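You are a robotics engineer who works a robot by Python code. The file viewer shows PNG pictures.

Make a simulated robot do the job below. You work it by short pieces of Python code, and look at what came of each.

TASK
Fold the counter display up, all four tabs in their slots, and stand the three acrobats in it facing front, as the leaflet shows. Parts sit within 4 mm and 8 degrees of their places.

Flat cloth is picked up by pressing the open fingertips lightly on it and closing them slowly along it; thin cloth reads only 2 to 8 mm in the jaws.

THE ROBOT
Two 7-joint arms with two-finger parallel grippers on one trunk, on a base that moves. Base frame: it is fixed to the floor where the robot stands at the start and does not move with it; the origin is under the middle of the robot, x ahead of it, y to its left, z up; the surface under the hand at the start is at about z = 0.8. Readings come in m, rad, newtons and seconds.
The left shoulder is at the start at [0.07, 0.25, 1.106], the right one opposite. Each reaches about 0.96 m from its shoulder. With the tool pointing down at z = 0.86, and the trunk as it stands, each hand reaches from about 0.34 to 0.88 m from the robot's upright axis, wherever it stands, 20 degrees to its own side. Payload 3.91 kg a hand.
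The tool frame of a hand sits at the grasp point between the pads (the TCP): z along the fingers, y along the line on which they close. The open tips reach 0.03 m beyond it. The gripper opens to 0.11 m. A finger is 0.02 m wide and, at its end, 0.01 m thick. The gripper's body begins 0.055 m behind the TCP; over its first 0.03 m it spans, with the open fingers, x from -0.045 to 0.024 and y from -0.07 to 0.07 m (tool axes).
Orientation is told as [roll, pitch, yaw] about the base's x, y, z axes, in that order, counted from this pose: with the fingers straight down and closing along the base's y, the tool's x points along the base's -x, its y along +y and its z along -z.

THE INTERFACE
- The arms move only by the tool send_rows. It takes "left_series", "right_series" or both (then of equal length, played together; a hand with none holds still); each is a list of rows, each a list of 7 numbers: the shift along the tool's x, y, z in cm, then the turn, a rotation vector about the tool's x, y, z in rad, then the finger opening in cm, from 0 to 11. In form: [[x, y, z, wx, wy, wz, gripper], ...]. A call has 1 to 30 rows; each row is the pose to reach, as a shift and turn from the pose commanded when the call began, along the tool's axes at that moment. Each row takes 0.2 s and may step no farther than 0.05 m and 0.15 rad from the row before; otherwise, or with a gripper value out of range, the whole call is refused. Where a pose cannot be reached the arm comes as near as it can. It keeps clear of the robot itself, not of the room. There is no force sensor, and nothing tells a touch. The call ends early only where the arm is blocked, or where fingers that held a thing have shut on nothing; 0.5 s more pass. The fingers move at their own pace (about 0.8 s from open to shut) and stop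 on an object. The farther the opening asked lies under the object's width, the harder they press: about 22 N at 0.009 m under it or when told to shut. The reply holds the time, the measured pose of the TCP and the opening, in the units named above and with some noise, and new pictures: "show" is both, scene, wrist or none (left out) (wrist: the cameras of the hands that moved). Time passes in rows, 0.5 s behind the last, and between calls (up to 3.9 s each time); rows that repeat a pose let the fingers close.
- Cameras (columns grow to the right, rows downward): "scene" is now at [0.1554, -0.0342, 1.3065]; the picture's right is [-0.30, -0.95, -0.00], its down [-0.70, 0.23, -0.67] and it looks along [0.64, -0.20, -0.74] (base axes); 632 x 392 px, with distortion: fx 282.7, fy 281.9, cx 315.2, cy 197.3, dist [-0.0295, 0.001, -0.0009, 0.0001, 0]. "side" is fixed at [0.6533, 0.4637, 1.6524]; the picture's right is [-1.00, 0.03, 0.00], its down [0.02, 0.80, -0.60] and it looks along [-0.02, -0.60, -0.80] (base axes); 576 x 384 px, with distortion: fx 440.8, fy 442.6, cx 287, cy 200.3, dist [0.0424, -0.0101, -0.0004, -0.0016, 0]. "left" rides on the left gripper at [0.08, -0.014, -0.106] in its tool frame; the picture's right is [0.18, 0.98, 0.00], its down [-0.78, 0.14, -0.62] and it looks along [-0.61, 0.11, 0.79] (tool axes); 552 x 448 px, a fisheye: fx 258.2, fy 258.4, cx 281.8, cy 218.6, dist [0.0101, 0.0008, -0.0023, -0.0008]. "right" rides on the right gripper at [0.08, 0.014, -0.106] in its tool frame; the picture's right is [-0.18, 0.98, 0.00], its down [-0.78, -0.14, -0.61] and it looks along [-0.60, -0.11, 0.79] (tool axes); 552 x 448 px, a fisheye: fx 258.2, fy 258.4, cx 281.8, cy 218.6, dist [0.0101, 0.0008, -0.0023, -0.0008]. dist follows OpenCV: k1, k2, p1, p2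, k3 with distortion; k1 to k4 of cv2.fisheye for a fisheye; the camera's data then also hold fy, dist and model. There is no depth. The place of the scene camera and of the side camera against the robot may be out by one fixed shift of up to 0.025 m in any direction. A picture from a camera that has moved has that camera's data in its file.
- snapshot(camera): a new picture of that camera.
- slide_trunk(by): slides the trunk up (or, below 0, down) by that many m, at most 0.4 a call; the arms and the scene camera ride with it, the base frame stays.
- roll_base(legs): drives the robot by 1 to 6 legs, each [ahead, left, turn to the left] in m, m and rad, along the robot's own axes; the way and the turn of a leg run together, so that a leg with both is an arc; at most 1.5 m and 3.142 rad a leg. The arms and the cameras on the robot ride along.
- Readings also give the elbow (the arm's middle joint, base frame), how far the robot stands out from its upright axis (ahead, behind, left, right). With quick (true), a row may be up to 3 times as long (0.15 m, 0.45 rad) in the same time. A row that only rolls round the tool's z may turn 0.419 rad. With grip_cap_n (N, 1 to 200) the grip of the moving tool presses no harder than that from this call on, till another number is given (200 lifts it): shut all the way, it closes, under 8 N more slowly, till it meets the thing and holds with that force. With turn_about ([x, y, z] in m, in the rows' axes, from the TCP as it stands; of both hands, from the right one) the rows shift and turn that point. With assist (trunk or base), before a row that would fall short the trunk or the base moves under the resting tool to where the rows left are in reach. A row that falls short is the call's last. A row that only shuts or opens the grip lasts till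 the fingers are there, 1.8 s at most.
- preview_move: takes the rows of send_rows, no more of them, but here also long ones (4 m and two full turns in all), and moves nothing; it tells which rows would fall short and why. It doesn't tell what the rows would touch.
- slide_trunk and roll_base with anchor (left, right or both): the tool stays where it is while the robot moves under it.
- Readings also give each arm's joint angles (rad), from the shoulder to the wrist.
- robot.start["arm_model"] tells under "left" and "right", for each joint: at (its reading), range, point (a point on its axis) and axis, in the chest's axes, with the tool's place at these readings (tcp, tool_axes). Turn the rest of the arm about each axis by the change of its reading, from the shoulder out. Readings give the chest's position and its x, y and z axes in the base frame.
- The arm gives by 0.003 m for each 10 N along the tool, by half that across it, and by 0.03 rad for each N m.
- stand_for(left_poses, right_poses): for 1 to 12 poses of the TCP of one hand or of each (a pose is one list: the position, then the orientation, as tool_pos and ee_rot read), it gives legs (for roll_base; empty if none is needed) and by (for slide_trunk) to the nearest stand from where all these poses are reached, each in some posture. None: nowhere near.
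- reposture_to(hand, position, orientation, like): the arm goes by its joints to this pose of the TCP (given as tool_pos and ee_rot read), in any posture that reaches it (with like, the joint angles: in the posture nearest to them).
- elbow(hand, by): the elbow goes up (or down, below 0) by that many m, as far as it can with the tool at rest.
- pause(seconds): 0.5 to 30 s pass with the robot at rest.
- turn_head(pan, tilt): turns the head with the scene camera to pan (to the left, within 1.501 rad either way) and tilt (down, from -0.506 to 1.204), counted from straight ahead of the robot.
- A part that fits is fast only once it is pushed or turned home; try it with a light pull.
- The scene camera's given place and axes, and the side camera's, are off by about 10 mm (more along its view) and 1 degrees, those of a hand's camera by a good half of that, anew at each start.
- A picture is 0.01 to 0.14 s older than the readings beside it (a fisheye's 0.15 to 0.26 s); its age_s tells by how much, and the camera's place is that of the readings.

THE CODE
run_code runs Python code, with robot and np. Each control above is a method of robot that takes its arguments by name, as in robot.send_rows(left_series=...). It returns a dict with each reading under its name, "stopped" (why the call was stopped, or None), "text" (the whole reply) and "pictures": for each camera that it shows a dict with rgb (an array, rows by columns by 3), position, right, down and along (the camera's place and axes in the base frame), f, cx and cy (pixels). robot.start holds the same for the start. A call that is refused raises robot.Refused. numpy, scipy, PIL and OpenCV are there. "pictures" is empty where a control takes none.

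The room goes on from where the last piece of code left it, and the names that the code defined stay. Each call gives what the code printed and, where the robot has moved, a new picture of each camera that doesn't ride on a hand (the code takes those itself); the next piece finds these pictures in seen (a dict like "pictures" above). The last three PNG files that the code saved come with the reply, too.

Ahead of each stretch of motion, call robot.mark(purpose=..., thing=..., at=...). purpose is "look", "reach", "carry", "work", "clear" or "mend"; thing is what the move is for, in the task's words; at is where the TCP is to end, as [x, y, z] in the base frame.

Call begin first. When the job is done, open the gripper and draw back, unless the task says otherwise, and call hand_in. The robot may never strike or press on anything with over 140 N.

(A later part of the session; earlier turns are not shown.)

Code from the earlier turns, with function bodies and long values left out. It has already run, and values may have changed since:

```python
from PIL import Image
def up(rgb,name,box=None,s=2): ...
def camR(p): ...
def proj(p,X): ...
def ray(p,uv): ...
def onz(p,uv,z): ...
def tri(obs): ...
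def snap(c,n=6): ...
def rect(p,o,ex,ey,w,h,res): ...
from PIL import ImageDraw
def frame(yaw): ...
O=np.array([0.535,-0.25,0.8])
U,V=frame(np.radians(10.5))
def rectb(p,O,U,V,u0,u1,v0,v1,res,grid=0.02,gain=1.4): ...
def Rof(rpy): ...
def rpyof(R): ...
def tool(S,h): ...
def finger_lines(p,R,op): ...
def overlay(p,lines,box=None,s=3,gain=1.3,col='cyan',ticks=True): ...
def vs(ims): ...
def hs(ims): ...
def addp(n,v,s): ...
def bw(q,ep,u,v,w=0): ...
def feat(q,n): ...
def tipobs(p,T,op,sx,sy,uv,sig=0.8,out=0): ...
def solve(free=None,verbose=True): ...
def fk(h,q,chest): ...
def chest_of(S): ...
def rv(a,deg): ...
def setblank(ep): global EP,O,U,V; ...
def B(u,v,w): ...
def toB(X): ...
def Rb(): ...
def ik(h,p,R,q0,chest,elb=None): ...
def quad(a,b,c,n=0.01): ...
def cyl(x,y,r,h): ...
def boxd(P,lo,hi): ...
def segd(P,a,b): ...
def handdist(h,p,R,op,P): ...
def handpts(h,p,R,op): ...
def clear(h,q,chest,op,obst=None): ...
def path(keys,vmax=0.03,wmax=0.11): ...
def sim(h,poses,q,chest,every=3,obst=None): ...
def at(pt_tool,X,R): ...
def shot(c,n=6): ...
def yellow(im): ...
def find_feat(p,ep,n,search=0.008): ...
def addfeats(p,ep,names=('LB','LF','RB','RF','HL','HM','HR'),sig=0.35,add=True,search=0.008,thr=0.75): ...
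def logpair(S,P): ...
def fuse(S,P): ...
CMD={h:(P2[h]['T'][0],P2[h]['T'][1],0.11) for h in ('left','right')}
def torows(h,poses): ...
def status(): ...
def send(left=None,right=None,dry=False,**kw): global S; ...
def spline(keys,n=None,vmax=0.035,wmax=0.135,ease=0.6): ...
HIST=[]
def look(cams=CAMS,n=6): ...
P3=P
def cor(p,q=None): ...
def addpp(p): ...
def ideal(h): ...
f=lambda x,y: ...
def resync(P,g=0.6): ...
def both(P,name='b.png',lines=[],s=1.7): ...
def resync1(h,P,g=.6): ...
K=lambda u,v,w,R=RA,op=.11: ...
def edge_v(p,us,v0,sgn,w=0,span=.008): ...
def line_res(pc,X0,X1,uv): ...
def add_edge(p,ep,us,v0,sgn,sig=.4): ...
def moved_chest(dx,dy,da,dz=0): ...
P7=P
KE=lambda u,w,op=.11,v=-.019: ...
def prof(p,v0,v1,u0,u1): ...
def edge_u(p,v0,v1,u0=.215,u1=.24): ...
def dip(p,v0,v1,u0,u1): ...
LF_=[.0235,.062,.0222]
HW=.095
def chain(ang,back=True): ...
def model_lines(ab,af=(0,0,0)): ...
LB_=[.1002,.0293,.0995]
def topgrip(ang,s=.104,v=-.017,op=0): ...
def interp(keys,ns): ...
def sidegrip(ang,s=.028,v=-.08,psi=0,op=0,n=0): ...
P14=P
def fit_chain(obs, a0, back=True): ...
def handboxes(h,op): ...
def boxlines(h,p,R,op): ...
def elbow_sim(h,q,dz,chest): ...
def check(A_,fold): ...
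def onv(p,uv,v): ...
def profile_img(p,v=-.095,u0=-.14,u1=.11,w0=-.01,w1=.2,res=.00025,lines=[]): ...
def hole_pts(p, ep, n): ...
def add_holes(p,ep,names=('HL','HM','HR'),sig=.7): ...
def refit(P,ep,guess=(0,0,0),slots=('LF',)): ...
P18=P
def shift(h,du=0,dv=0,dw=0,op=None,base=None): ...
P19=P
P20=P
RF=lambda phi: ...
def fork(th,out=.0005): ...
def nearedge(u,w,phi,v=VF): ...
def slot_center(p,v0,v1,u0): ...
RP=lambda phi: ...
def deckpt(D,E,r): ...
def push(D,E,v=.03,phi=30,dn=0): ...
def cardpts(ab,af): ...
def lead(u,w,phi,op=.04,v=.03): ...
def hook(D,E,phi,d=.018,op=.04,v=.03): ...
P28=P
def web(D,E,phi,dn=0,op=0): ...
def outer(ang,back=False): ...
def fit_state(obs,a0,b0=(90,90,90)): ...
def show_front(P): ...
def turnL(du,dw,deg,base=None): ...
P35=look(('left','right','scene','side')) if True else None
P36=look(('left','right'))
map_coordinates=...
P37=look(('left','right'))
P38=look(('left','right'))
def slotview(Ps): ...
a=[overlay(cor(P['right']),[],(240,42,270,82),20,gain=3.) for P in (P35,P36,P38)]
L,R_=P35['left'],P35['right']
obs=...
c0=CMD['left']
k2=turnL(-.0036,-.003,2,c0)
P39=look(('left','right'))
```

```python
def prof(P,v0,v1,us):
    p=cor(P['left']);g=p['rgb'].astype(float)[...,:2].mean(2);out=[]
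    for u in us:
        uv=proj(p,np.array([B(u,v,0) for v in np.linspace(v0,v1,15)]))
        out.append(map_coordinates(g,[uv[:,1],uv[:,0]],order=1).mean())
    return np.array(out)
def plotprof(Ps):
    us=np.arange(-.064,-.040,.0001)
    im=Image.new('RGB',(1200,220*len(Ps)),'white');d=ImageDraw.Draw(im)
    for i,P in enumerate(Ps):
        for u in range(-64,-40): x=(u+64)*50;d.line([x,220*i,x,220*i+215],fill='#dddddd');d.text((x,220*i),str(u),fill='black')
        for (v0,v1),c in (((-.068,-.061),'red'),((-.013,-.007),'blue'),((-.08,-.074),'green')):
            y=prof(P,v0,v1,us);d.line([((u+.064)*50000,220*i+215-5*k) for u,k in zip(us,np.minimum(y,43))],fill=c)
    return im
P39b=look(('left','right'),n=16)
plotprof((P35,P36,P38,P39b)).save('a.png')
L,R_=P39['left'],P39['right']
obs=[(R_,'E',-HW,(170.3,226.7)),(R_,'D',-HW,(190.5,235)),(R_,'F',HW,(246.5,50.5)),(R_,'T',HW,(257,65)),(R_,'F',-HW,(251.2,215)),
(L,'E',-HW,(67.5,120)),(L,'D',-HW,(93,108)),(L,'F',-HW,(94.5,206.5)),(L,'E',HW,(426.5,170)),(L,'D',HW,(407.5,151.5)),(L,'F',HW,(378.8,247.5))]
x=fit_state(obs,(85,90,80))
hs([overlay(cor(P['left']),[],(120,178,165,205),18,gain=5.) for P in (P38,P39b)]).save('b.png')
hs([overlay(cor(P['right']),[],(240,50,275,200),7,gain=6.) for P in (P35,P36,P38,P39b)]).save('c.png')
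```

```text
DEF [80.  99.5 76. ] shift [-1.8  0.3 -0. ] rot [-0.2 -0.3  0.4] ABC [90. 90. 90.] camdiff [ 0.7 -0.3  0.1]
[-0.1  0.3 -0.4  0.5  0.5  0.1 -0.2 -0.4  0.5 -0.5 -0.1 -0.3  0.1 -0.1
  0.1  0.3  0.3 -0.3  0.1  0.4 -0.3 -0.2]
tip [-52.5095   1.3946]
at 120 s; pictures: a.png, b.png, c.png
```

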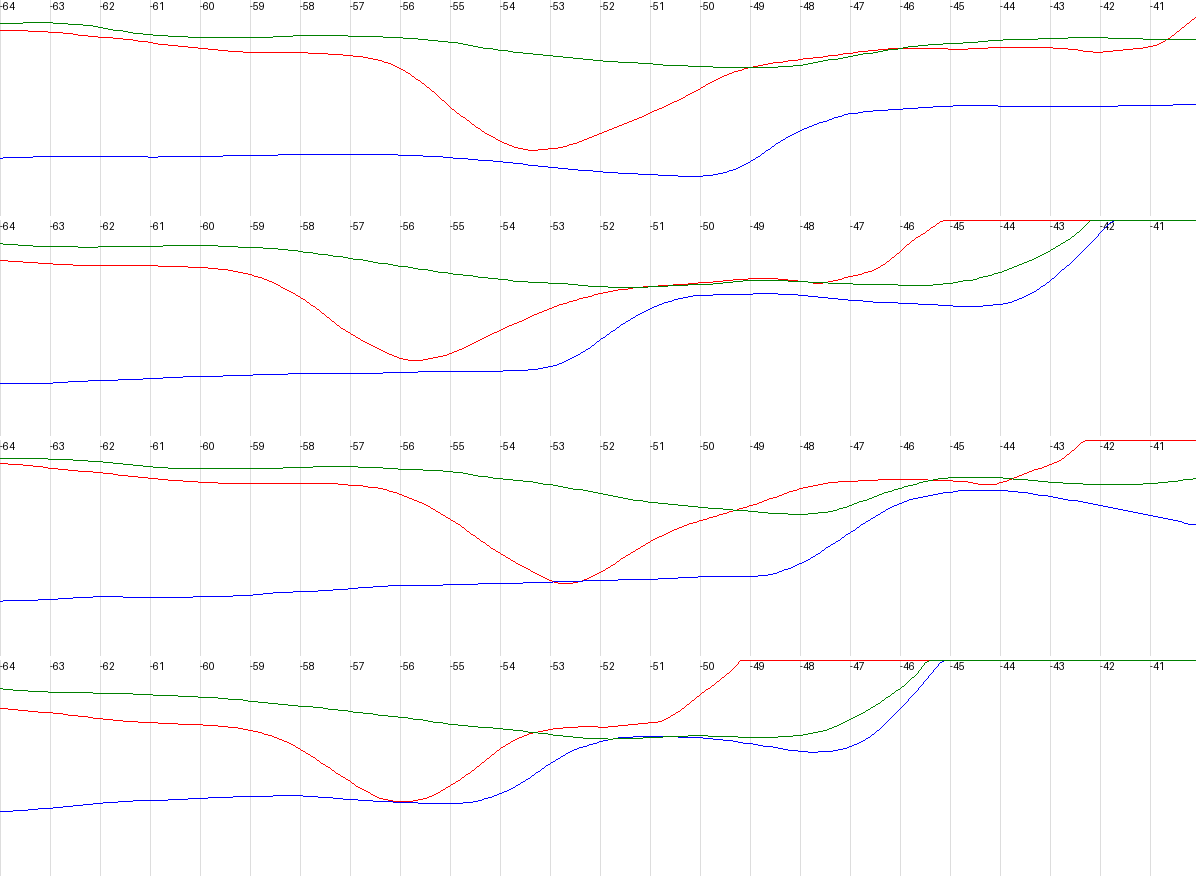

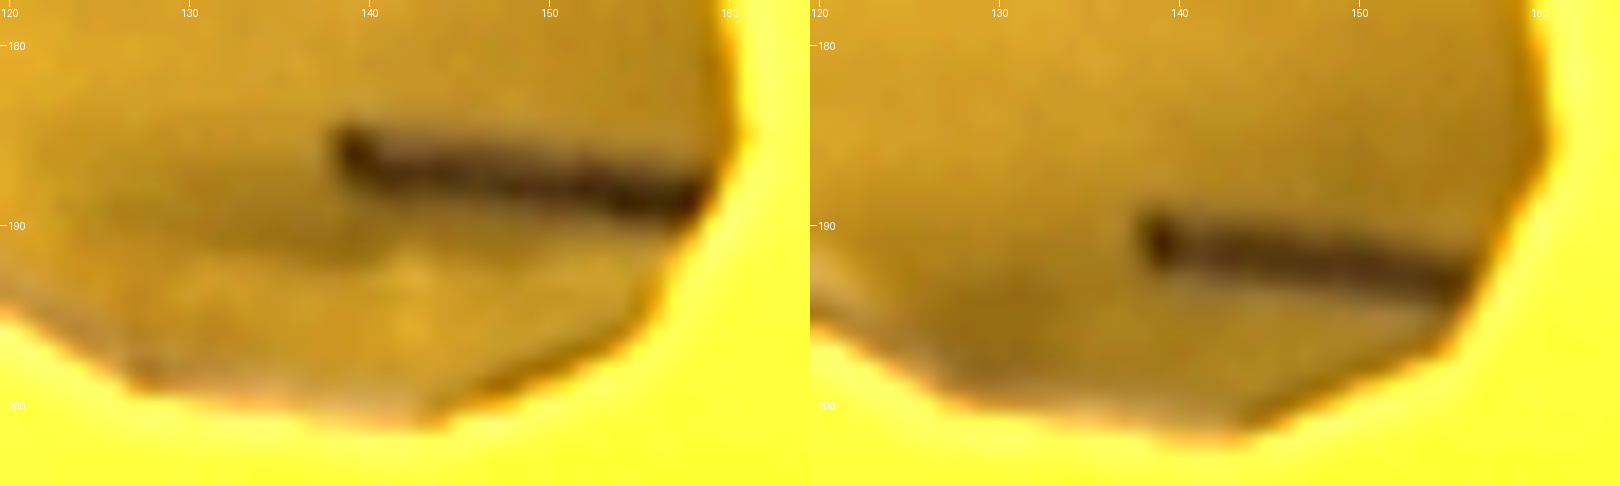

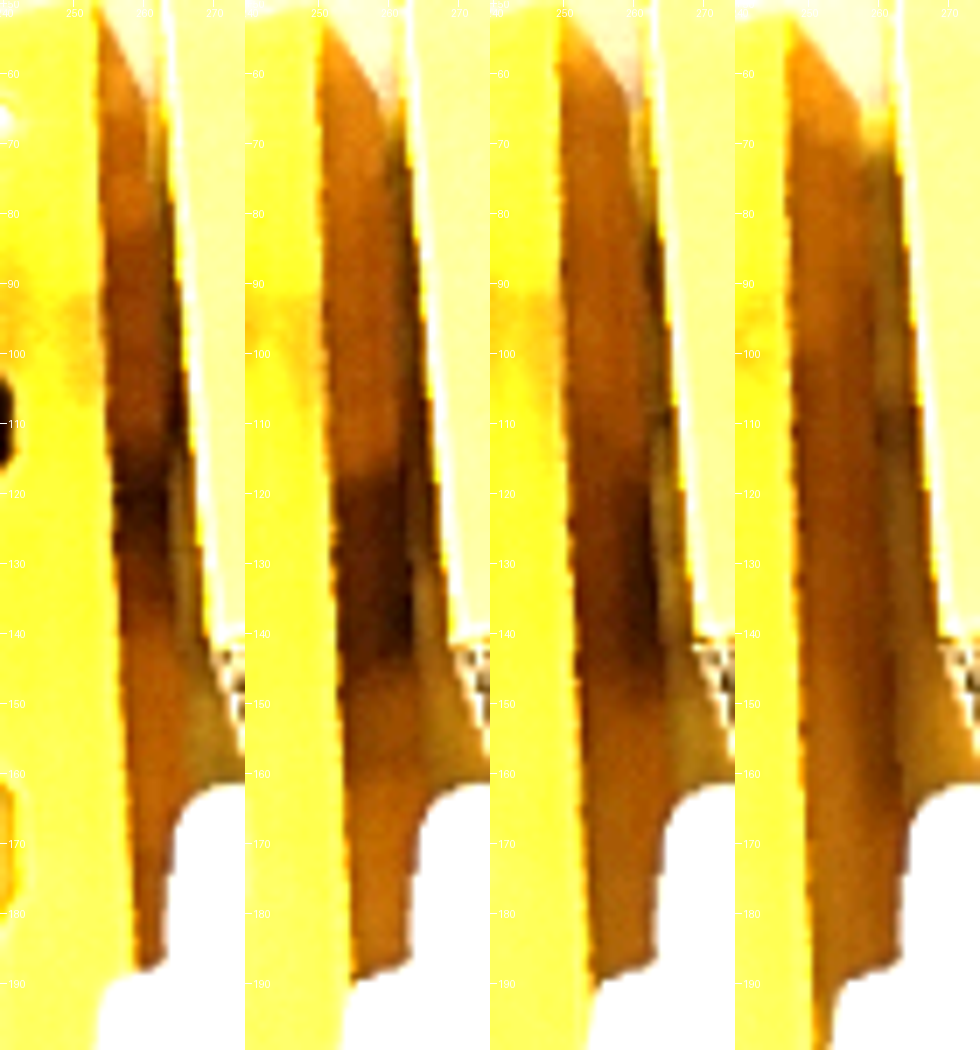

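```python
c0=CMD['left']
k2=turnL(-.0032,-.0008,.7,c0)
robot.mark(purpose='work',thing='front tabs of the counter display',at=[float(x) for x in k2[0]])
send(left=[turnL(0,.0018,-1.1,c0),turnL(-.0008,.0026,-1.5,c0),turnL(-.0028,.0026,-1.5,c0),turnL(-.0032,.0012,-.6,c0),k2])
S=robot.pause(seconds=0.5)
P40=look(('left','right'),n=12)
show_front(P40);slotview((P39b,P40));plotprof((P39b,P40)).save('a.png')
```

```text
t 121.5 rows 5 stopped None chest [-0.0169, -0.2796, 1.2543]
["left joints allow a turn about the tool's z of: [1.745, -5.061]"]
left B [-95.   30.5  34.5] err mm [1.3 0.5 4.2] deg [-0.3 -0.8  0.3] op 0.0229 q [1.522, 0.038, -2.147, 1.759, -1.887, 1.038, -1.286] elb [0.396, 0.0537, 1.2251] ('leaflet', np.float64(0.056))
right B [ -30.6 -103.6   55.1] err mm [1.9 1.  6.1] deg [ 0.4 -0.3 -0.1] op 0.0014 q [0.456, 0.888, -0.831, 1.698, -1.208, 0.988, -1.37] elb [0.2742, -0.7836, 1.0246] ('tray', np.float64(0.069))
at 122 s; pictures: scene, side, b.png, c.png, a.png
```

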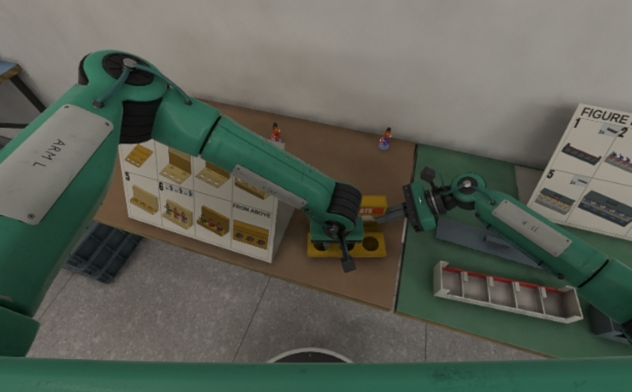

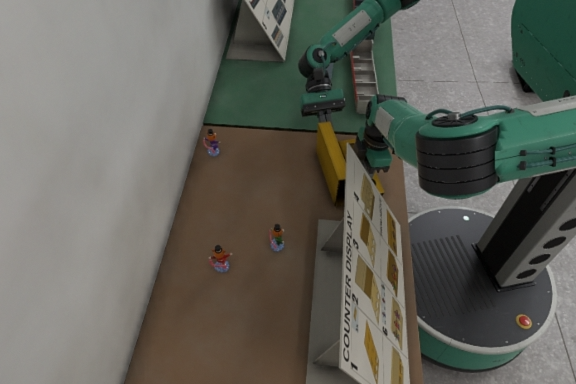

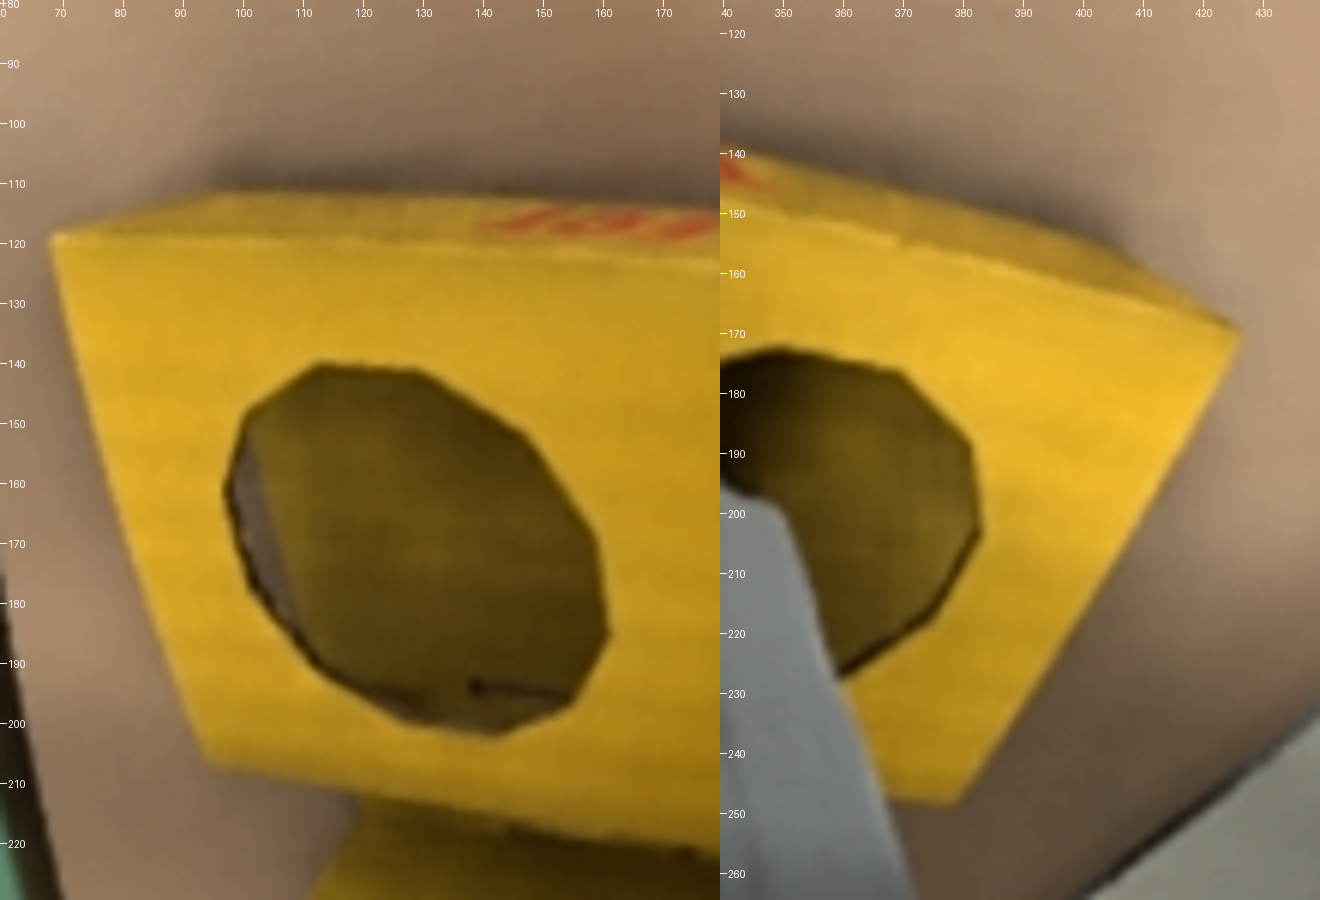

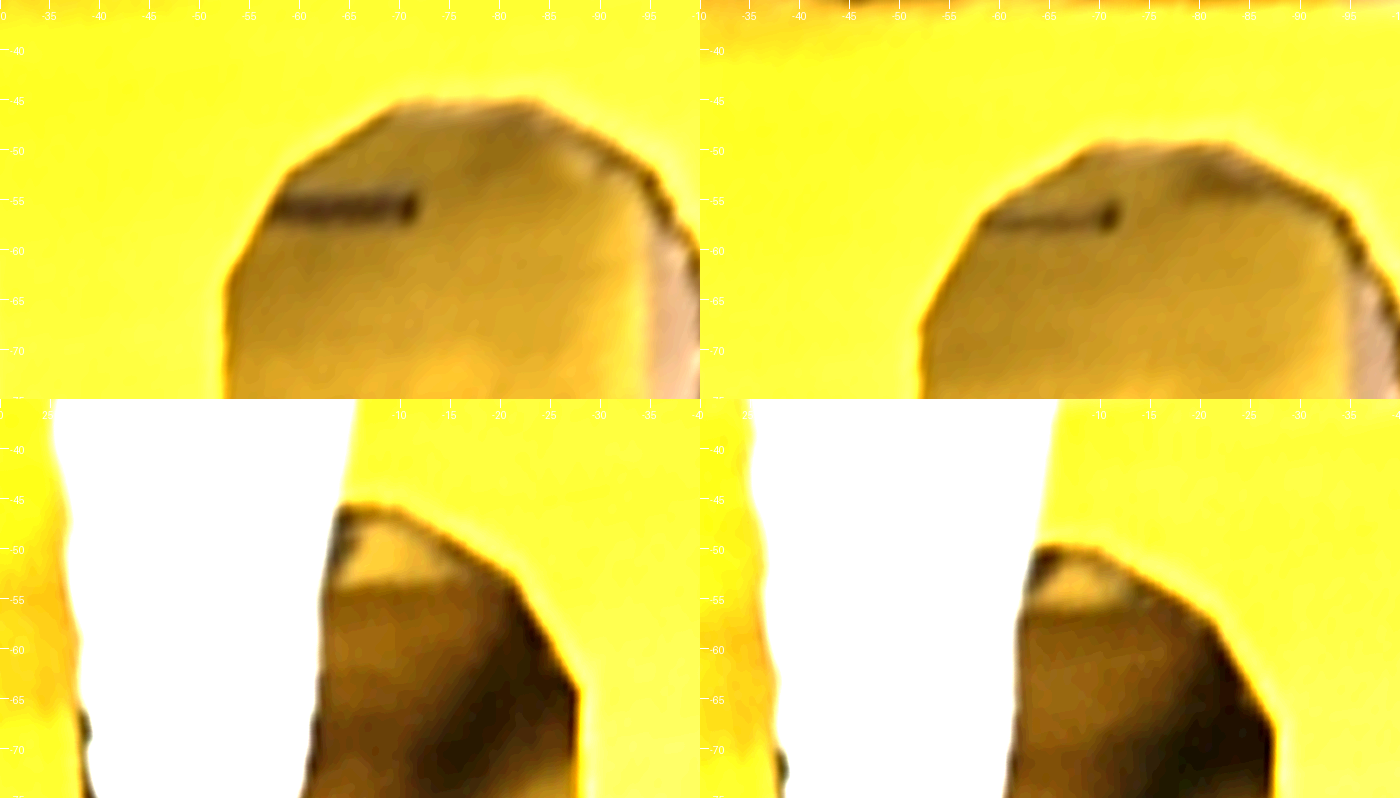

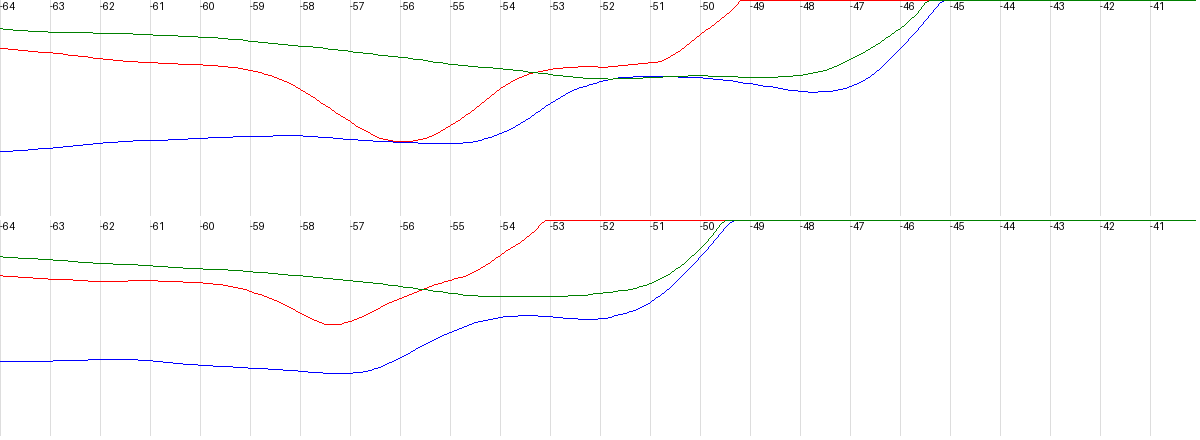

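```python
c0=CMD['left']
k2=turnL(.008,-.002,2,c0)
robot.mark(purpose='work',thing='front tabs of the counter display',at=[float(x) for x in k2[0]])
send(left=[turnL(0,-.001,1,c0),turnL(.0005,-.002,1.8,c0),turnL(.003,-.002,2,c0),turnL(.006,-.002,2,c0),k2])
S=robot.pause(seconds=0.5)
P41=look(('left','right'),n=10)
show_front(P41);slotview((P40,P41))
```

```text
t 123.4 rows 5 stopped None chest [-0.0201, -0.2799, 1.2553]
["left joints allow a turn about the tool's z of: [1.571, -5.061]"]
left B [-90.4  30.4  34.8] err mm [-2.7  0.4  6.4] deg [-0.2 -0.2 -0.3] op 0.0227 q [1.513, 0.047, -2.135, 1.723, -1.815, 1.031, -1.375] elb [0.3949, 0.0548, 1.2204] ('leaflet', np.float64(0.049))
right B [ -31.  -104.4   55.7] err mm [1.6 0.2 6.7] deg [ 0.3 -0.4 -0.5] op 0.0014 q [0.456, 0.887, -0.831, 1.695, -1.208, 0.988, -1.37] elb [0.2742, -0.7836, 1.0246] ('tray', np.float64(0.068))
at 124 s; pictures: scene, side, a.png, b.png, c.png
```

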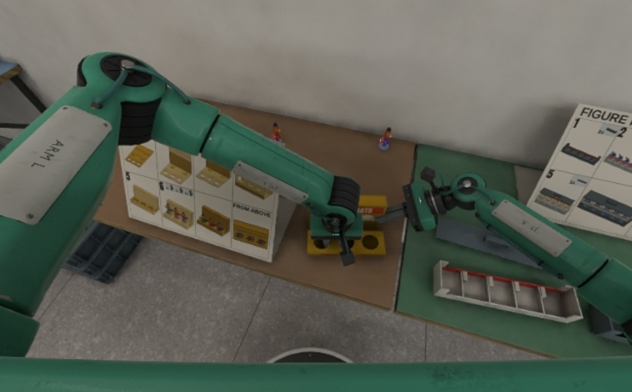

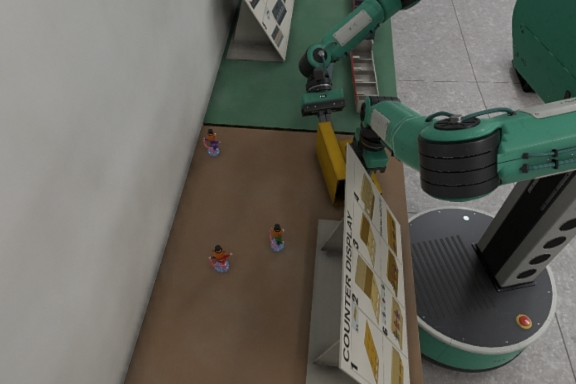

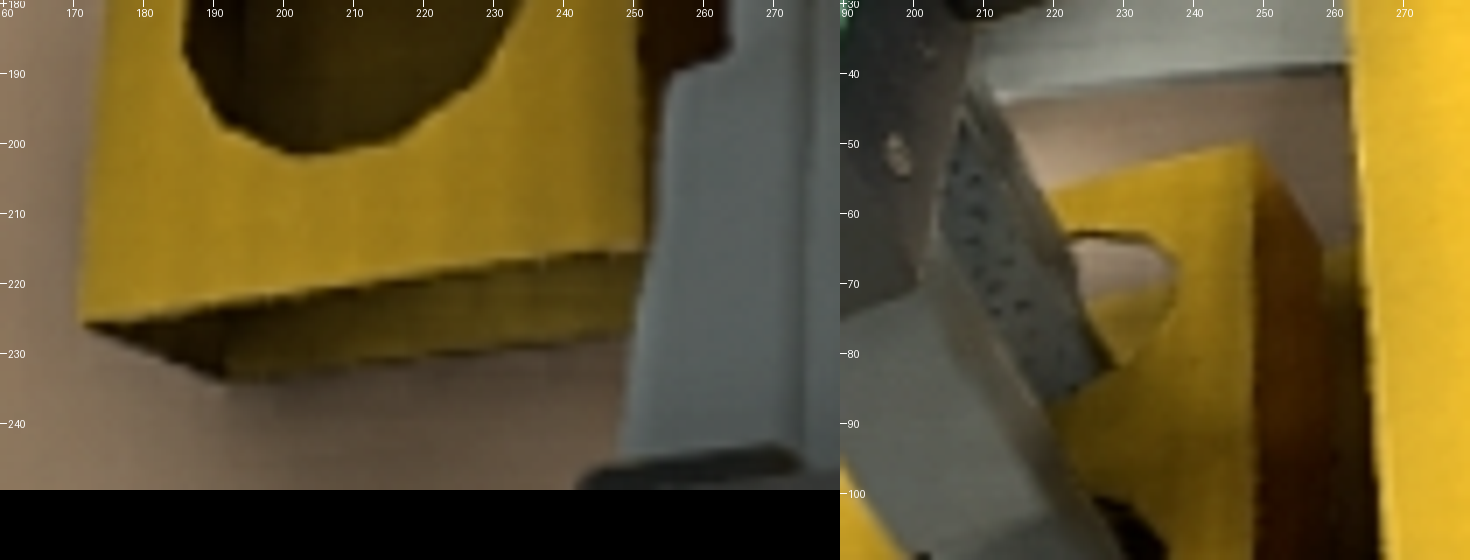

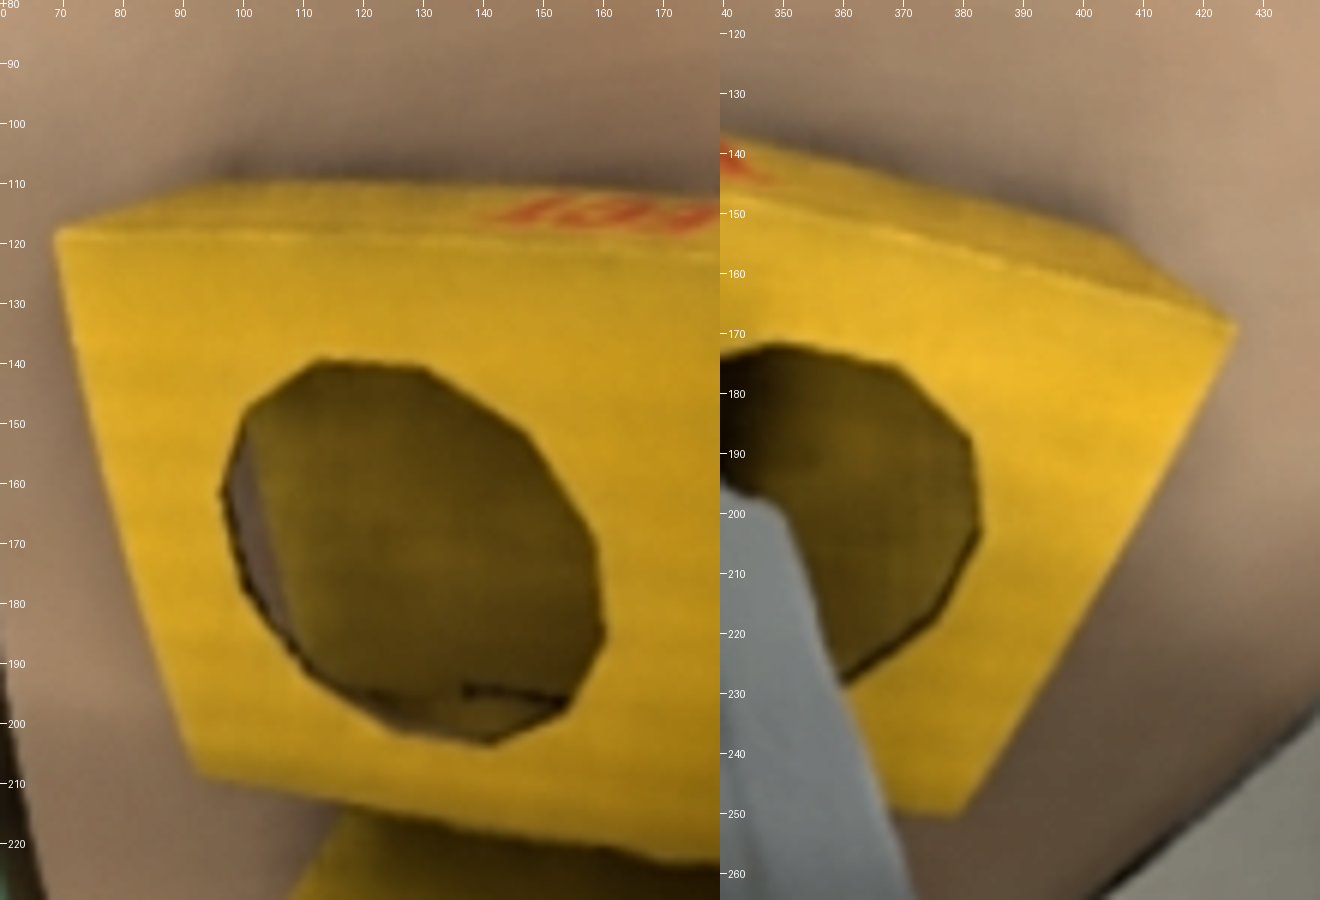

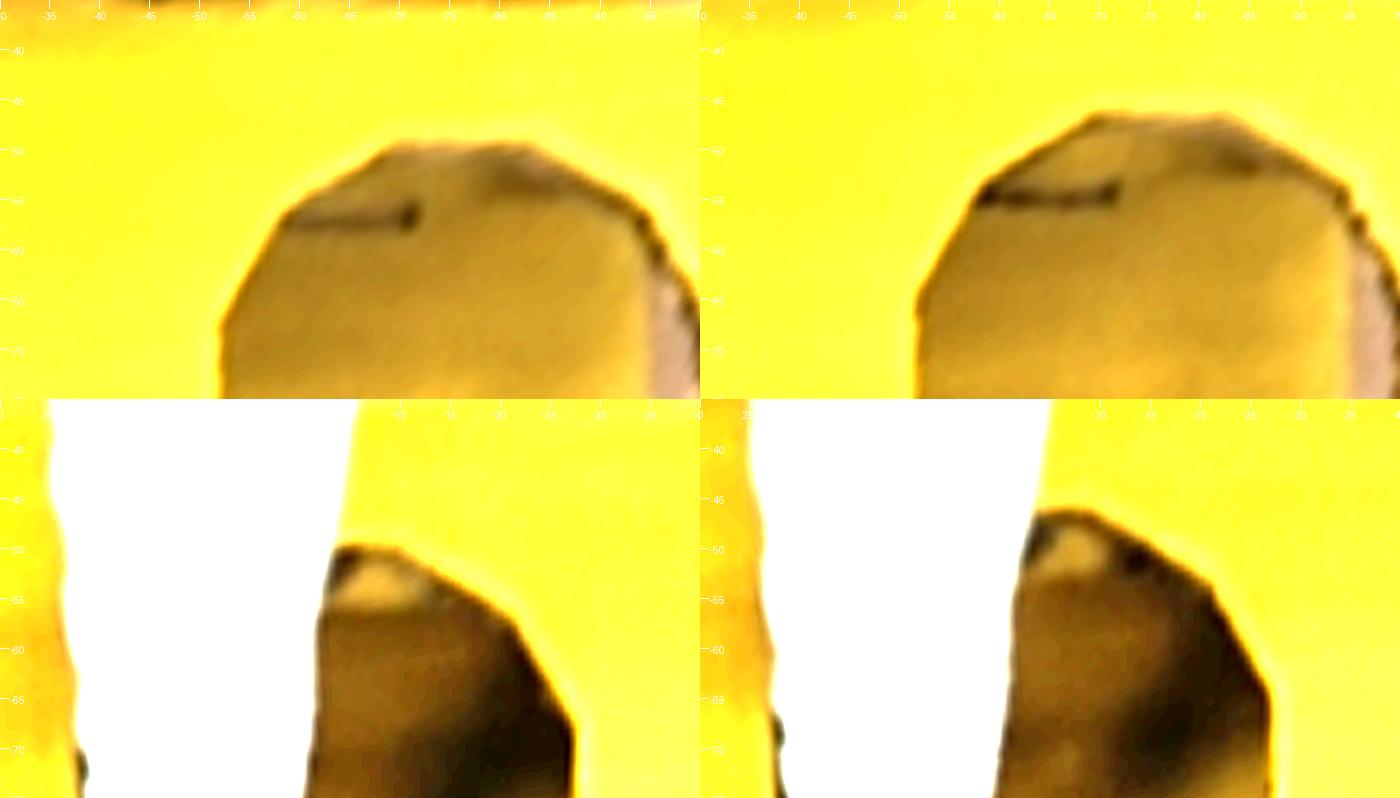

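```python
L,R_=P41['left'],P41['right']
obs=[(R_,'E',-HW,(170.7,225.7)),(R_,'D',-HW,(191,234)),(R_,'F',HW,(248.3,50)),(R_,'T',HW,(258.3,65.5)),(R_,'F',-HW,(251.5,214.7)),
(L,'E',-HW,(68.5,117.5)),(L,'D',-HW,(94,110)),(L,'F',-HW,(92,208)),(L,'E',HW,(426,168.5)),(L,'D',HW,(406,154)),(L,'F',HW,(379.5,250.5))]
x=fit_state(obs,(85,90,80))
hs([overlay(cor(P['right']),[],(160,30,360,250),4,gain=1.6) for P in (P40,P41)]).save('a.png')
plotprof((P40,P41)).save('b.png')
```

```text
DEF [ 77.3 101.6  77.2] shift [0.3 0.7 0. ] rot [-0.3  0.3 -0.4] ABC [90. 90. 90.] camdiff [0.  0.1 0.9]
[-0.3  0.3 -0.   0.5  0.2  0.3 -0.5 -1.   0.3 -0.5 -0.  -0.1  0.1 -0.5
  0.2  0.4  0.1  0.  -0.2  0.5 -0.4 -0.6]
tip [-53.8511   1.788 ]
at 124 s; pictures: a.png, b.png
```

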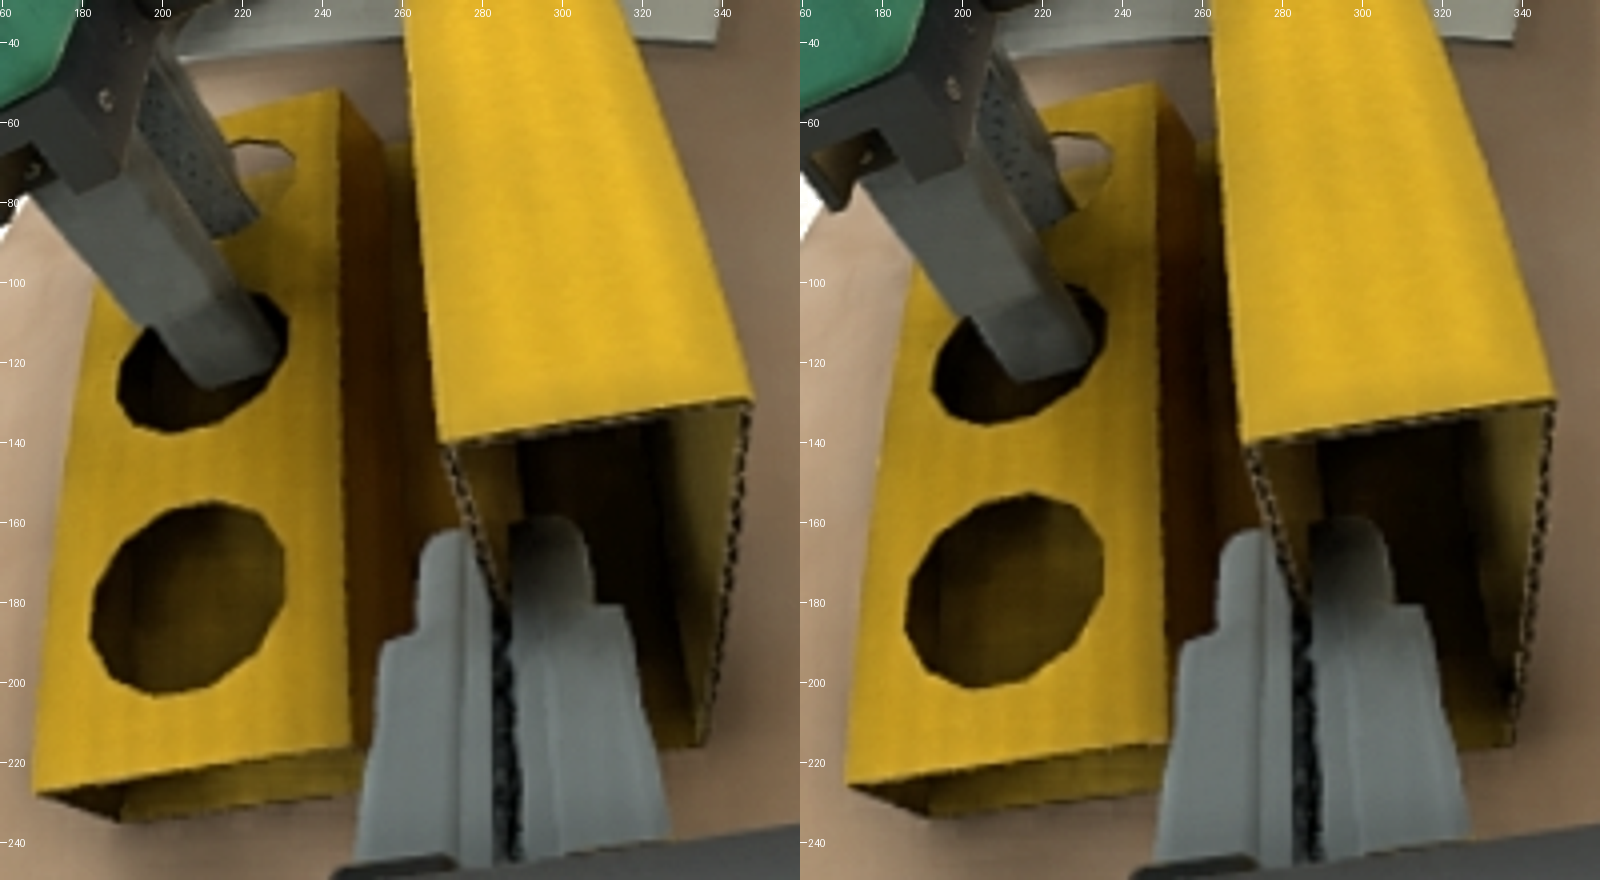

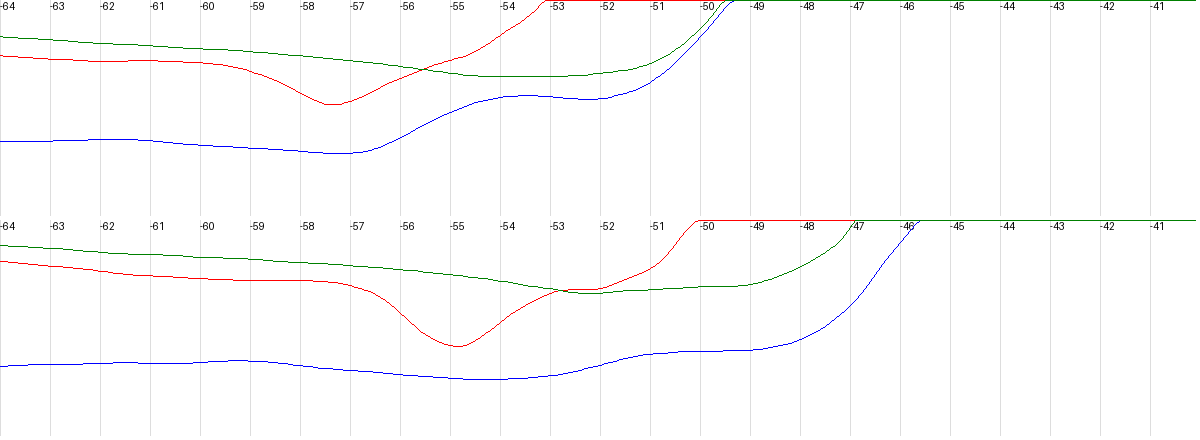

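```python
names={id(v):k for k,v in globals().items() if k.startswith('P') and k[1:].rstrip('b').isdigit()}
for s,P in HIST:
    print(names.get(id(P)),s['t'],'L',np.round(toB(tool(s,'left')[0])*1000,1),s['left_opening'],'R',np.round(toB(tool(s,'right')[0])*1000,1),s['right_opening'],list(P))
print(LF_,LB_)
```

```text
P3 12.0 L [-122.4    2.5   59.1] 0.1101 R [ -23.4 -196.8  230.8] 0.1101 ['scene', 'side', 'left', 'right']
P4 15.9 L [-111.     3.2   30.7] 0.11 R [ 30.9 -92.8  49.5] 0.1101 ['scene', 'side', 'left', 'right']
P5 21.3 L [-111.     3.6   30.7] 0.11 R [ 19.5 -82.2  68.4] 0.1101 ['scene', 'side', 'left', 'right']
P6 24.9 L [-111.     5.4   31.6] 0.1099 R [ 28.9 -75.5  43.7] 0.1101 ['scene', 'side', 'left', 'right']
None 27.2 L [-112.1   -0.8   31.5] 0.1098 R [ 27.1 -82.8  42. ] 0.1101 ['left', 'right']
P7 29.2 L [-112.    -0.5   31.8] 0.1101 R [182.5 -13.2  39.6] 0.1101 ['scene', 'side', 'left', 'right']
P8 38.6 L [-112.4    0.1   31.1] 0.1101 R [164.8 -12.6  66.2] 0.0894 ['scene', 'side', 'left', 'right']
P9 40.9 L [-112.2    0.1   31.1] 0.1101 R [171.5 -12.1  28.9] 0.1099 ['scene', 'side', 'left', 'right']
None 40.9 L [-112.2    0.1   31.1] 0.1101 R [171.5 -12.1  28.9] 0.1099 ['right']
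P10 42.4 L [-115.     0.3   31.4] 0.1101 R [167.7 -15.6  35.3] 0.1099 ['scene', 'side', 'left', 'right']
P11 44.9 L [-114.1    0.    30.4] 0.1101 R [114.6 -15.8 110.8] 0.1099 ['scene', 'side', 'left', 'right']
P12 49.4 L [-114.2    0.    30.4] 0.1101 R [121.6 -14.7 104.1] 0.1099 ['scene', 'side', 'left', 'right']
P13 58.2 L [-111.4   -1.4   31.5] 0.1099 R [-24.4 -19.  226.5] 0.0016 ['scene', 'side', 'left', 'right']
P14 61.6 L [-111.4   -1.2   31.1] 0.1102 R [ 14.5 -98.9 160.9] 0.1101 ['scene', 'side', 'left', 'right']
None 64.9 L [-111.4   -1.2   31.1] 0.1102 R [  34.6 -104.2  157.9] 0.0755 ['scene', 'side', 'left', 'right']
P15 68.9 L [-111.4   -1.2   31.1] 0.1102 R [  36.8 -104.2  159. ] 0.0118 ['scene', 'side', 'left', 'right']
None 71.4 L [-111.4   -1.1   31.1] 0.1102 R [  47.7 -103.1  143.7] 0.0019 ['scene', 'side', 'left', 'right']
None 71.4 L [-111.4   -1.1   31.1] 0.1102 R [  47.7 -103.1  143.7] 0.0019 ['scene', 'side', 'left', 'right']
P16 71.9 L [-111.5   -1.1   31.1] 0.1102 R [  47.6 -103.1  143.7] 0.0024 ['scene', 'side', 'left', 'right']
P17 76.4 L [-110.9   -1.    31.1] 0.1102 R [  -1.4 -104.8   55.7] 0.0016 ['scene', 'side', 'left', 'right']
P18 81.5 L [-112.7   -1.3   31.3] 0.1102 R [ -31.  -105.4   65.1] 0.001 ['scene', 'side', 'left', 'right']
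P19 82.6 L [-112.7   -1.2   31.3] 0.1102 R [ -30.3 -105.4   58.1] 0.001 ['scene', 'side', 'left', 'right']
P20 84.5 L [-112.6   -1.1   31.4] 0.1102 R [ -32.8 -105.6   59.8] 0.001 ['scene', 'side', 'left', 'right']
P21 88.1 L [-223.2   23.6   23. ] 0.0421 R [ -31.9 -102.8   57.5] 0.0015 ['scene', 'side', 'left', 'right']
P22 90.8 L [-172.4   27.4   37.2] 0.0412 R [ -31.2 -103.5   57.4] 0.0016 ['scene', 'side', 'left', 'right']
P23 92.7 L [-168.4   25.4   39.9] 0.0404 R [ -31.4 -103.3   57.2] 0.0015 ['scene', 'side', 'left', 'right']
P24 94.2 L [-194.3   24.5   54.9] 0.0394 R [ -31.5 -103.1   57.1] 0.0015 ['scene', 'side', 'left', 'right']
P25 96.3 L [-162.8   27.2   33.1] 0.0397 R [ -29.5 -102.6   56.6] 0.0015 ['left', 'right']
P26 97.7 L [-204.4   26.5   61.7] 0.039 R [ -29.4 -102.8   56.5] 0.0015 ['scene', 'side', 'left', 'right']
P27 104.0 L [-126.1   28.7   90.2] 0.0 R [ -29.4 -102.9   56.5] 0.0015 ['scene', 'side', 'left', 'right']
P28 106.7 L [-215.6   30.1   53.8] 0.0399 R [ -29.5 -102.7   56.4] 0.0015 ['scene', 'side', 'left', 'right']
P29 109.2 L [-119.7   29.8   62.9] 0.0401 R [ -29.8 -104.5   57. ] 0.0017 ['scene', 'side', 'left', 'right']
P30 110.3 L [-121.5   31.    54.6] 0.0232 R [ -31.  -102.5   56.7] 0.0013 ['scene', 'side', 'left', 'right']
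P31 112.7 L [-93.   30.6  45.2] 0.023 R [ -29.9 -103.3   57. ] 0.0013 ['scene', 'side', 'left', 'right']
P32 114.2 L [-81.8  31.4  38.3] 0.023 R [ -29.8 -103.3   56.9] 0.0013 ['scene', 'side', 'left', 'right']
P33 115.1 L [-83.2  31.2  37.4] 0.023 R [ -29.8 -103.2   56.9] 0.0015 ['scene', 'side', 'left', 'right']
P34 116.2 L [-86.2  30.4  36.2] 0.023 R [ -30.1 -103.1   56.8] 0.0014 ['scene', 'side', 'left', 'right']
P35 116.2 L [-86.2  30.4  36.2] 0.023 R [ -30.1 -103.1   56.8] 0.0014 ['left', 'right', 'scene', 'side']
P36 117.3 L [-88.8  30.4  34.2] 0.023 R [ -30.2 -103.    56.9] 0.0014 ['left', 'right']
P37 118.0 L [-87.9  30.3  35.9] 0.0229 R [ -30.3 -103.1   56.8] 0.0014 ['left', 'right']
P38 118.5 L [-87.9  30.3  35.8] 0.0229 R [ -30.3 -103.1   56.8] 0.0014 ['left', 'right']
P39 120.2 L [-92.6  30.1  34.7] 0.0229 R [ -30.6 -103.6   55.2] 0.0014 ['left', 'right']
P39b 120.2 L [-92.6  30.1  34.7] 0.0229 R [ -30.6 -103.6   55.2] 0.0014 ['left', 'right']
P40 122.0 L [-95.3  30.6  34.4] 0.0229 R [ -30.7 -103.6   55.1] 0.0014 ['left', 'right']
P41 123.9 L [-90.1  30.5  34.8] 0.0227 R [ -30.9 -104.4   55.6] 0.0014 ['left', 'right']
[0.0235, 0.062, 0.0222] [0.1002, 0.0293, 0.0995]
at 124 s; pictures: none, as the robot has not moved
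```

```python
ims=[Image.fromarray(rectb(cor(P['left']),O,U,V,-.06,-.015,-.1,-.0,.0001,.005,2.5)) for P in (P18,P19,P20)]
vs(ims).save('a.png')
hs([overlay(cor(P['right']),[],(280,150,360,230),7,gain=4.) for P in (P18,P19,P41)]).save('b.png')
P41b=look(('left',),n=24)
hs([overlay(cor(P['left']),[],(190,185,240,220),12,gain=8.) for P in (P39b,P40,P41b)]).save('c.png')
```

```text
at 124 s; pictures: a.png, b.png, c.png
```

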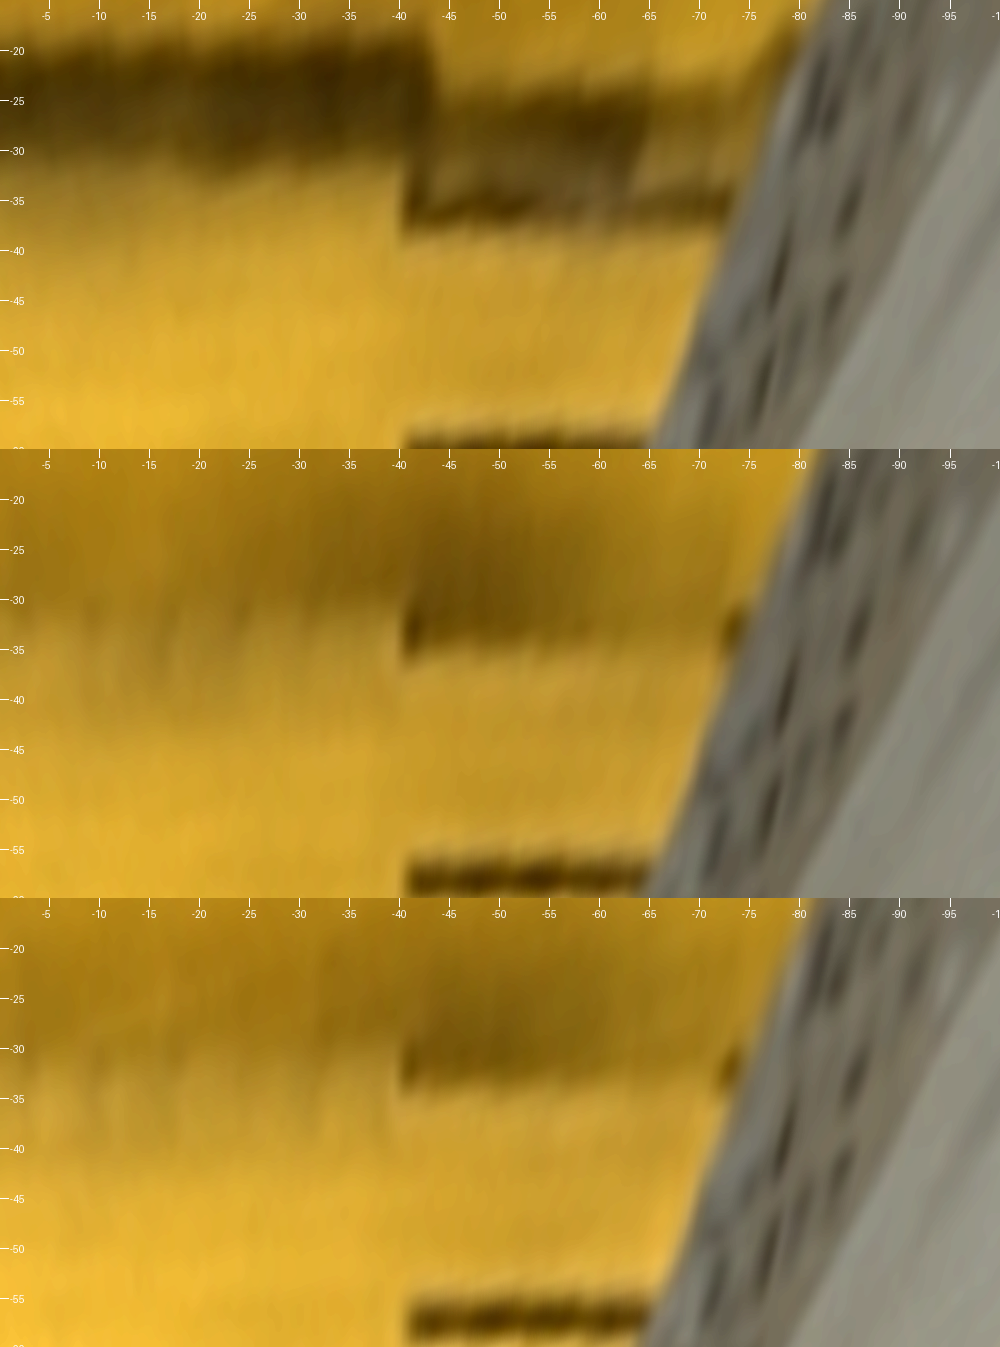

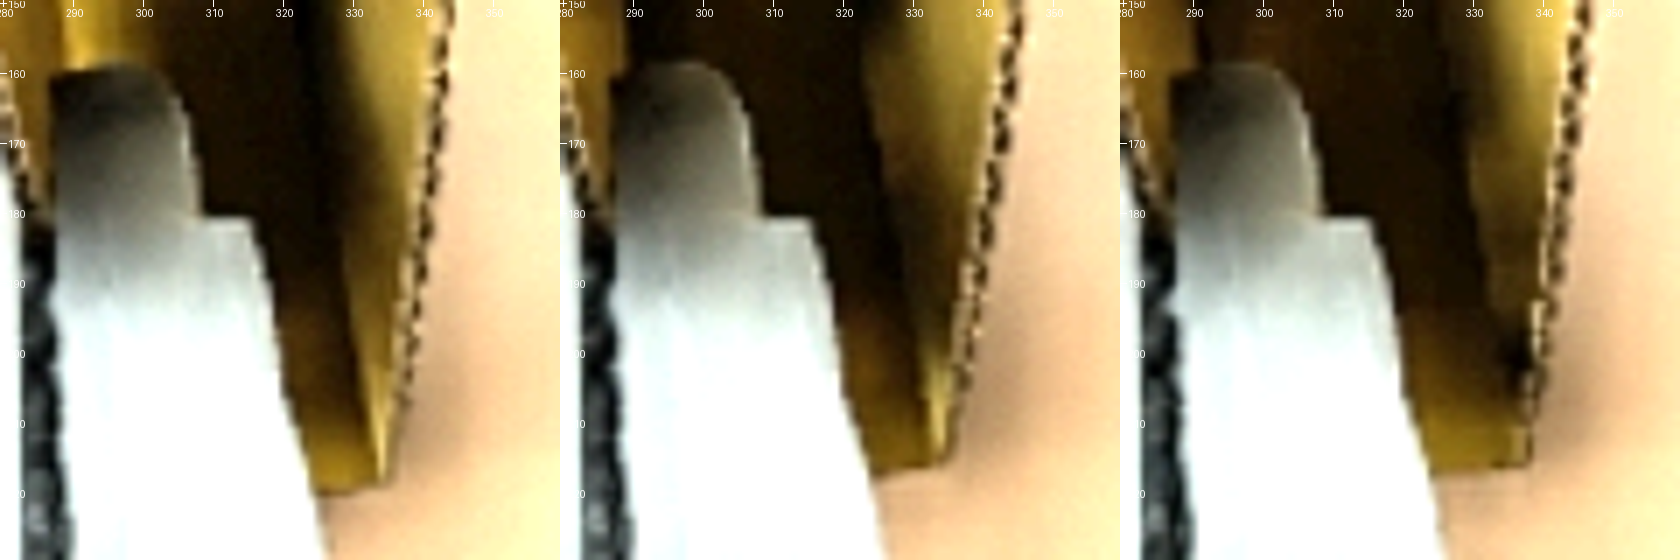

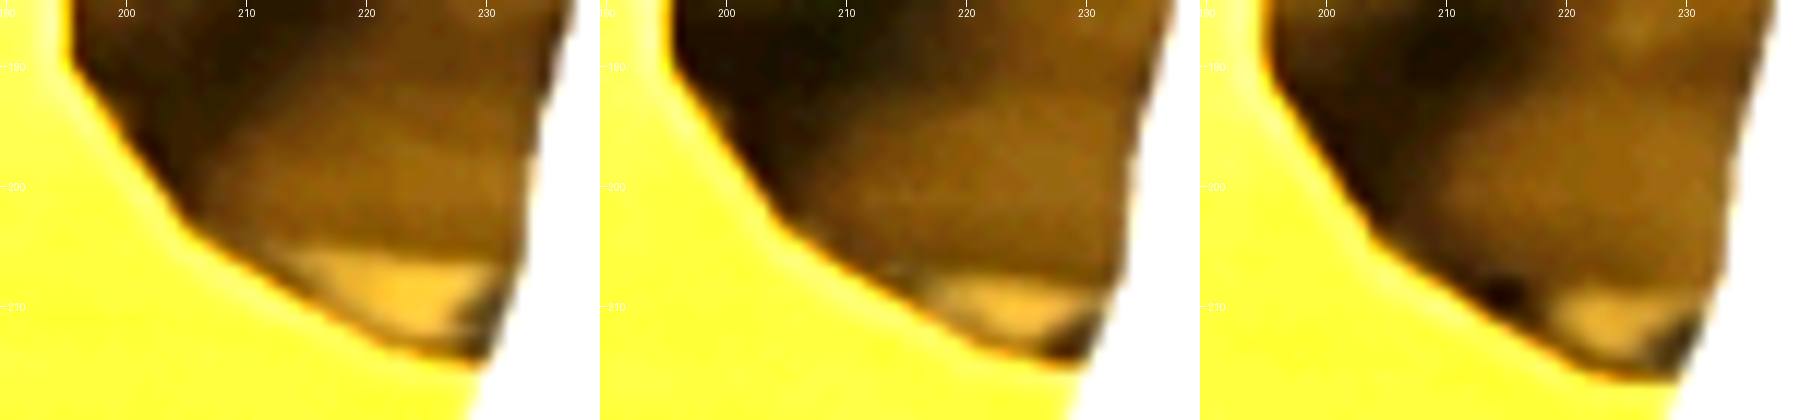

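```python
for P in (P18,P19,P20): print(toB(cor(P['left'])['position']))
us=np.arange(-.045,-.012,.0001)
im=Image.new('RGB',(1320,900),'white');d=ImageDraw.Draw(im)
for i,P in enumerate((P18,P19,P20)):
    for u in range(-45,-12): x=(u+45)*40;d.line([x,300*i,x,300*i+295],fill='#dddddd');d.text((x,300*i),str(u),fill='black')
    for (v0,v1),c in (((-.07,-.046),'red'),((-.036,-.01),'blue'),((.01,.03),'green'),((.042,.066),'orange')):
        y=prof(P,v0,v1,us);d.line([((u+.045)*40000,300*i+295-3*k) for u,k in zip(us,y)],fill=c)
im.save('a.png')
# tabs as seen while the flap was close to the camera
hs([overlay(cor(P[k]),[],None,1.6,gain=1.5) for P,k in ((P28,'left'),(P14,'right'))]).save('b.png')
hs([overlay(cor(P[k]),[],None,1.6,gain=1.5) for P,k in ((P3,'left'),(P7,'right'))]).save('c.png')
```

```text
[-0.2241 -0.0198  0.0793]
[-0.224  -0.0198  0.0807]
[-0.2239 -0.0199  0.0809]
at 124 s; pictures: a.png, b.png, c.png
```

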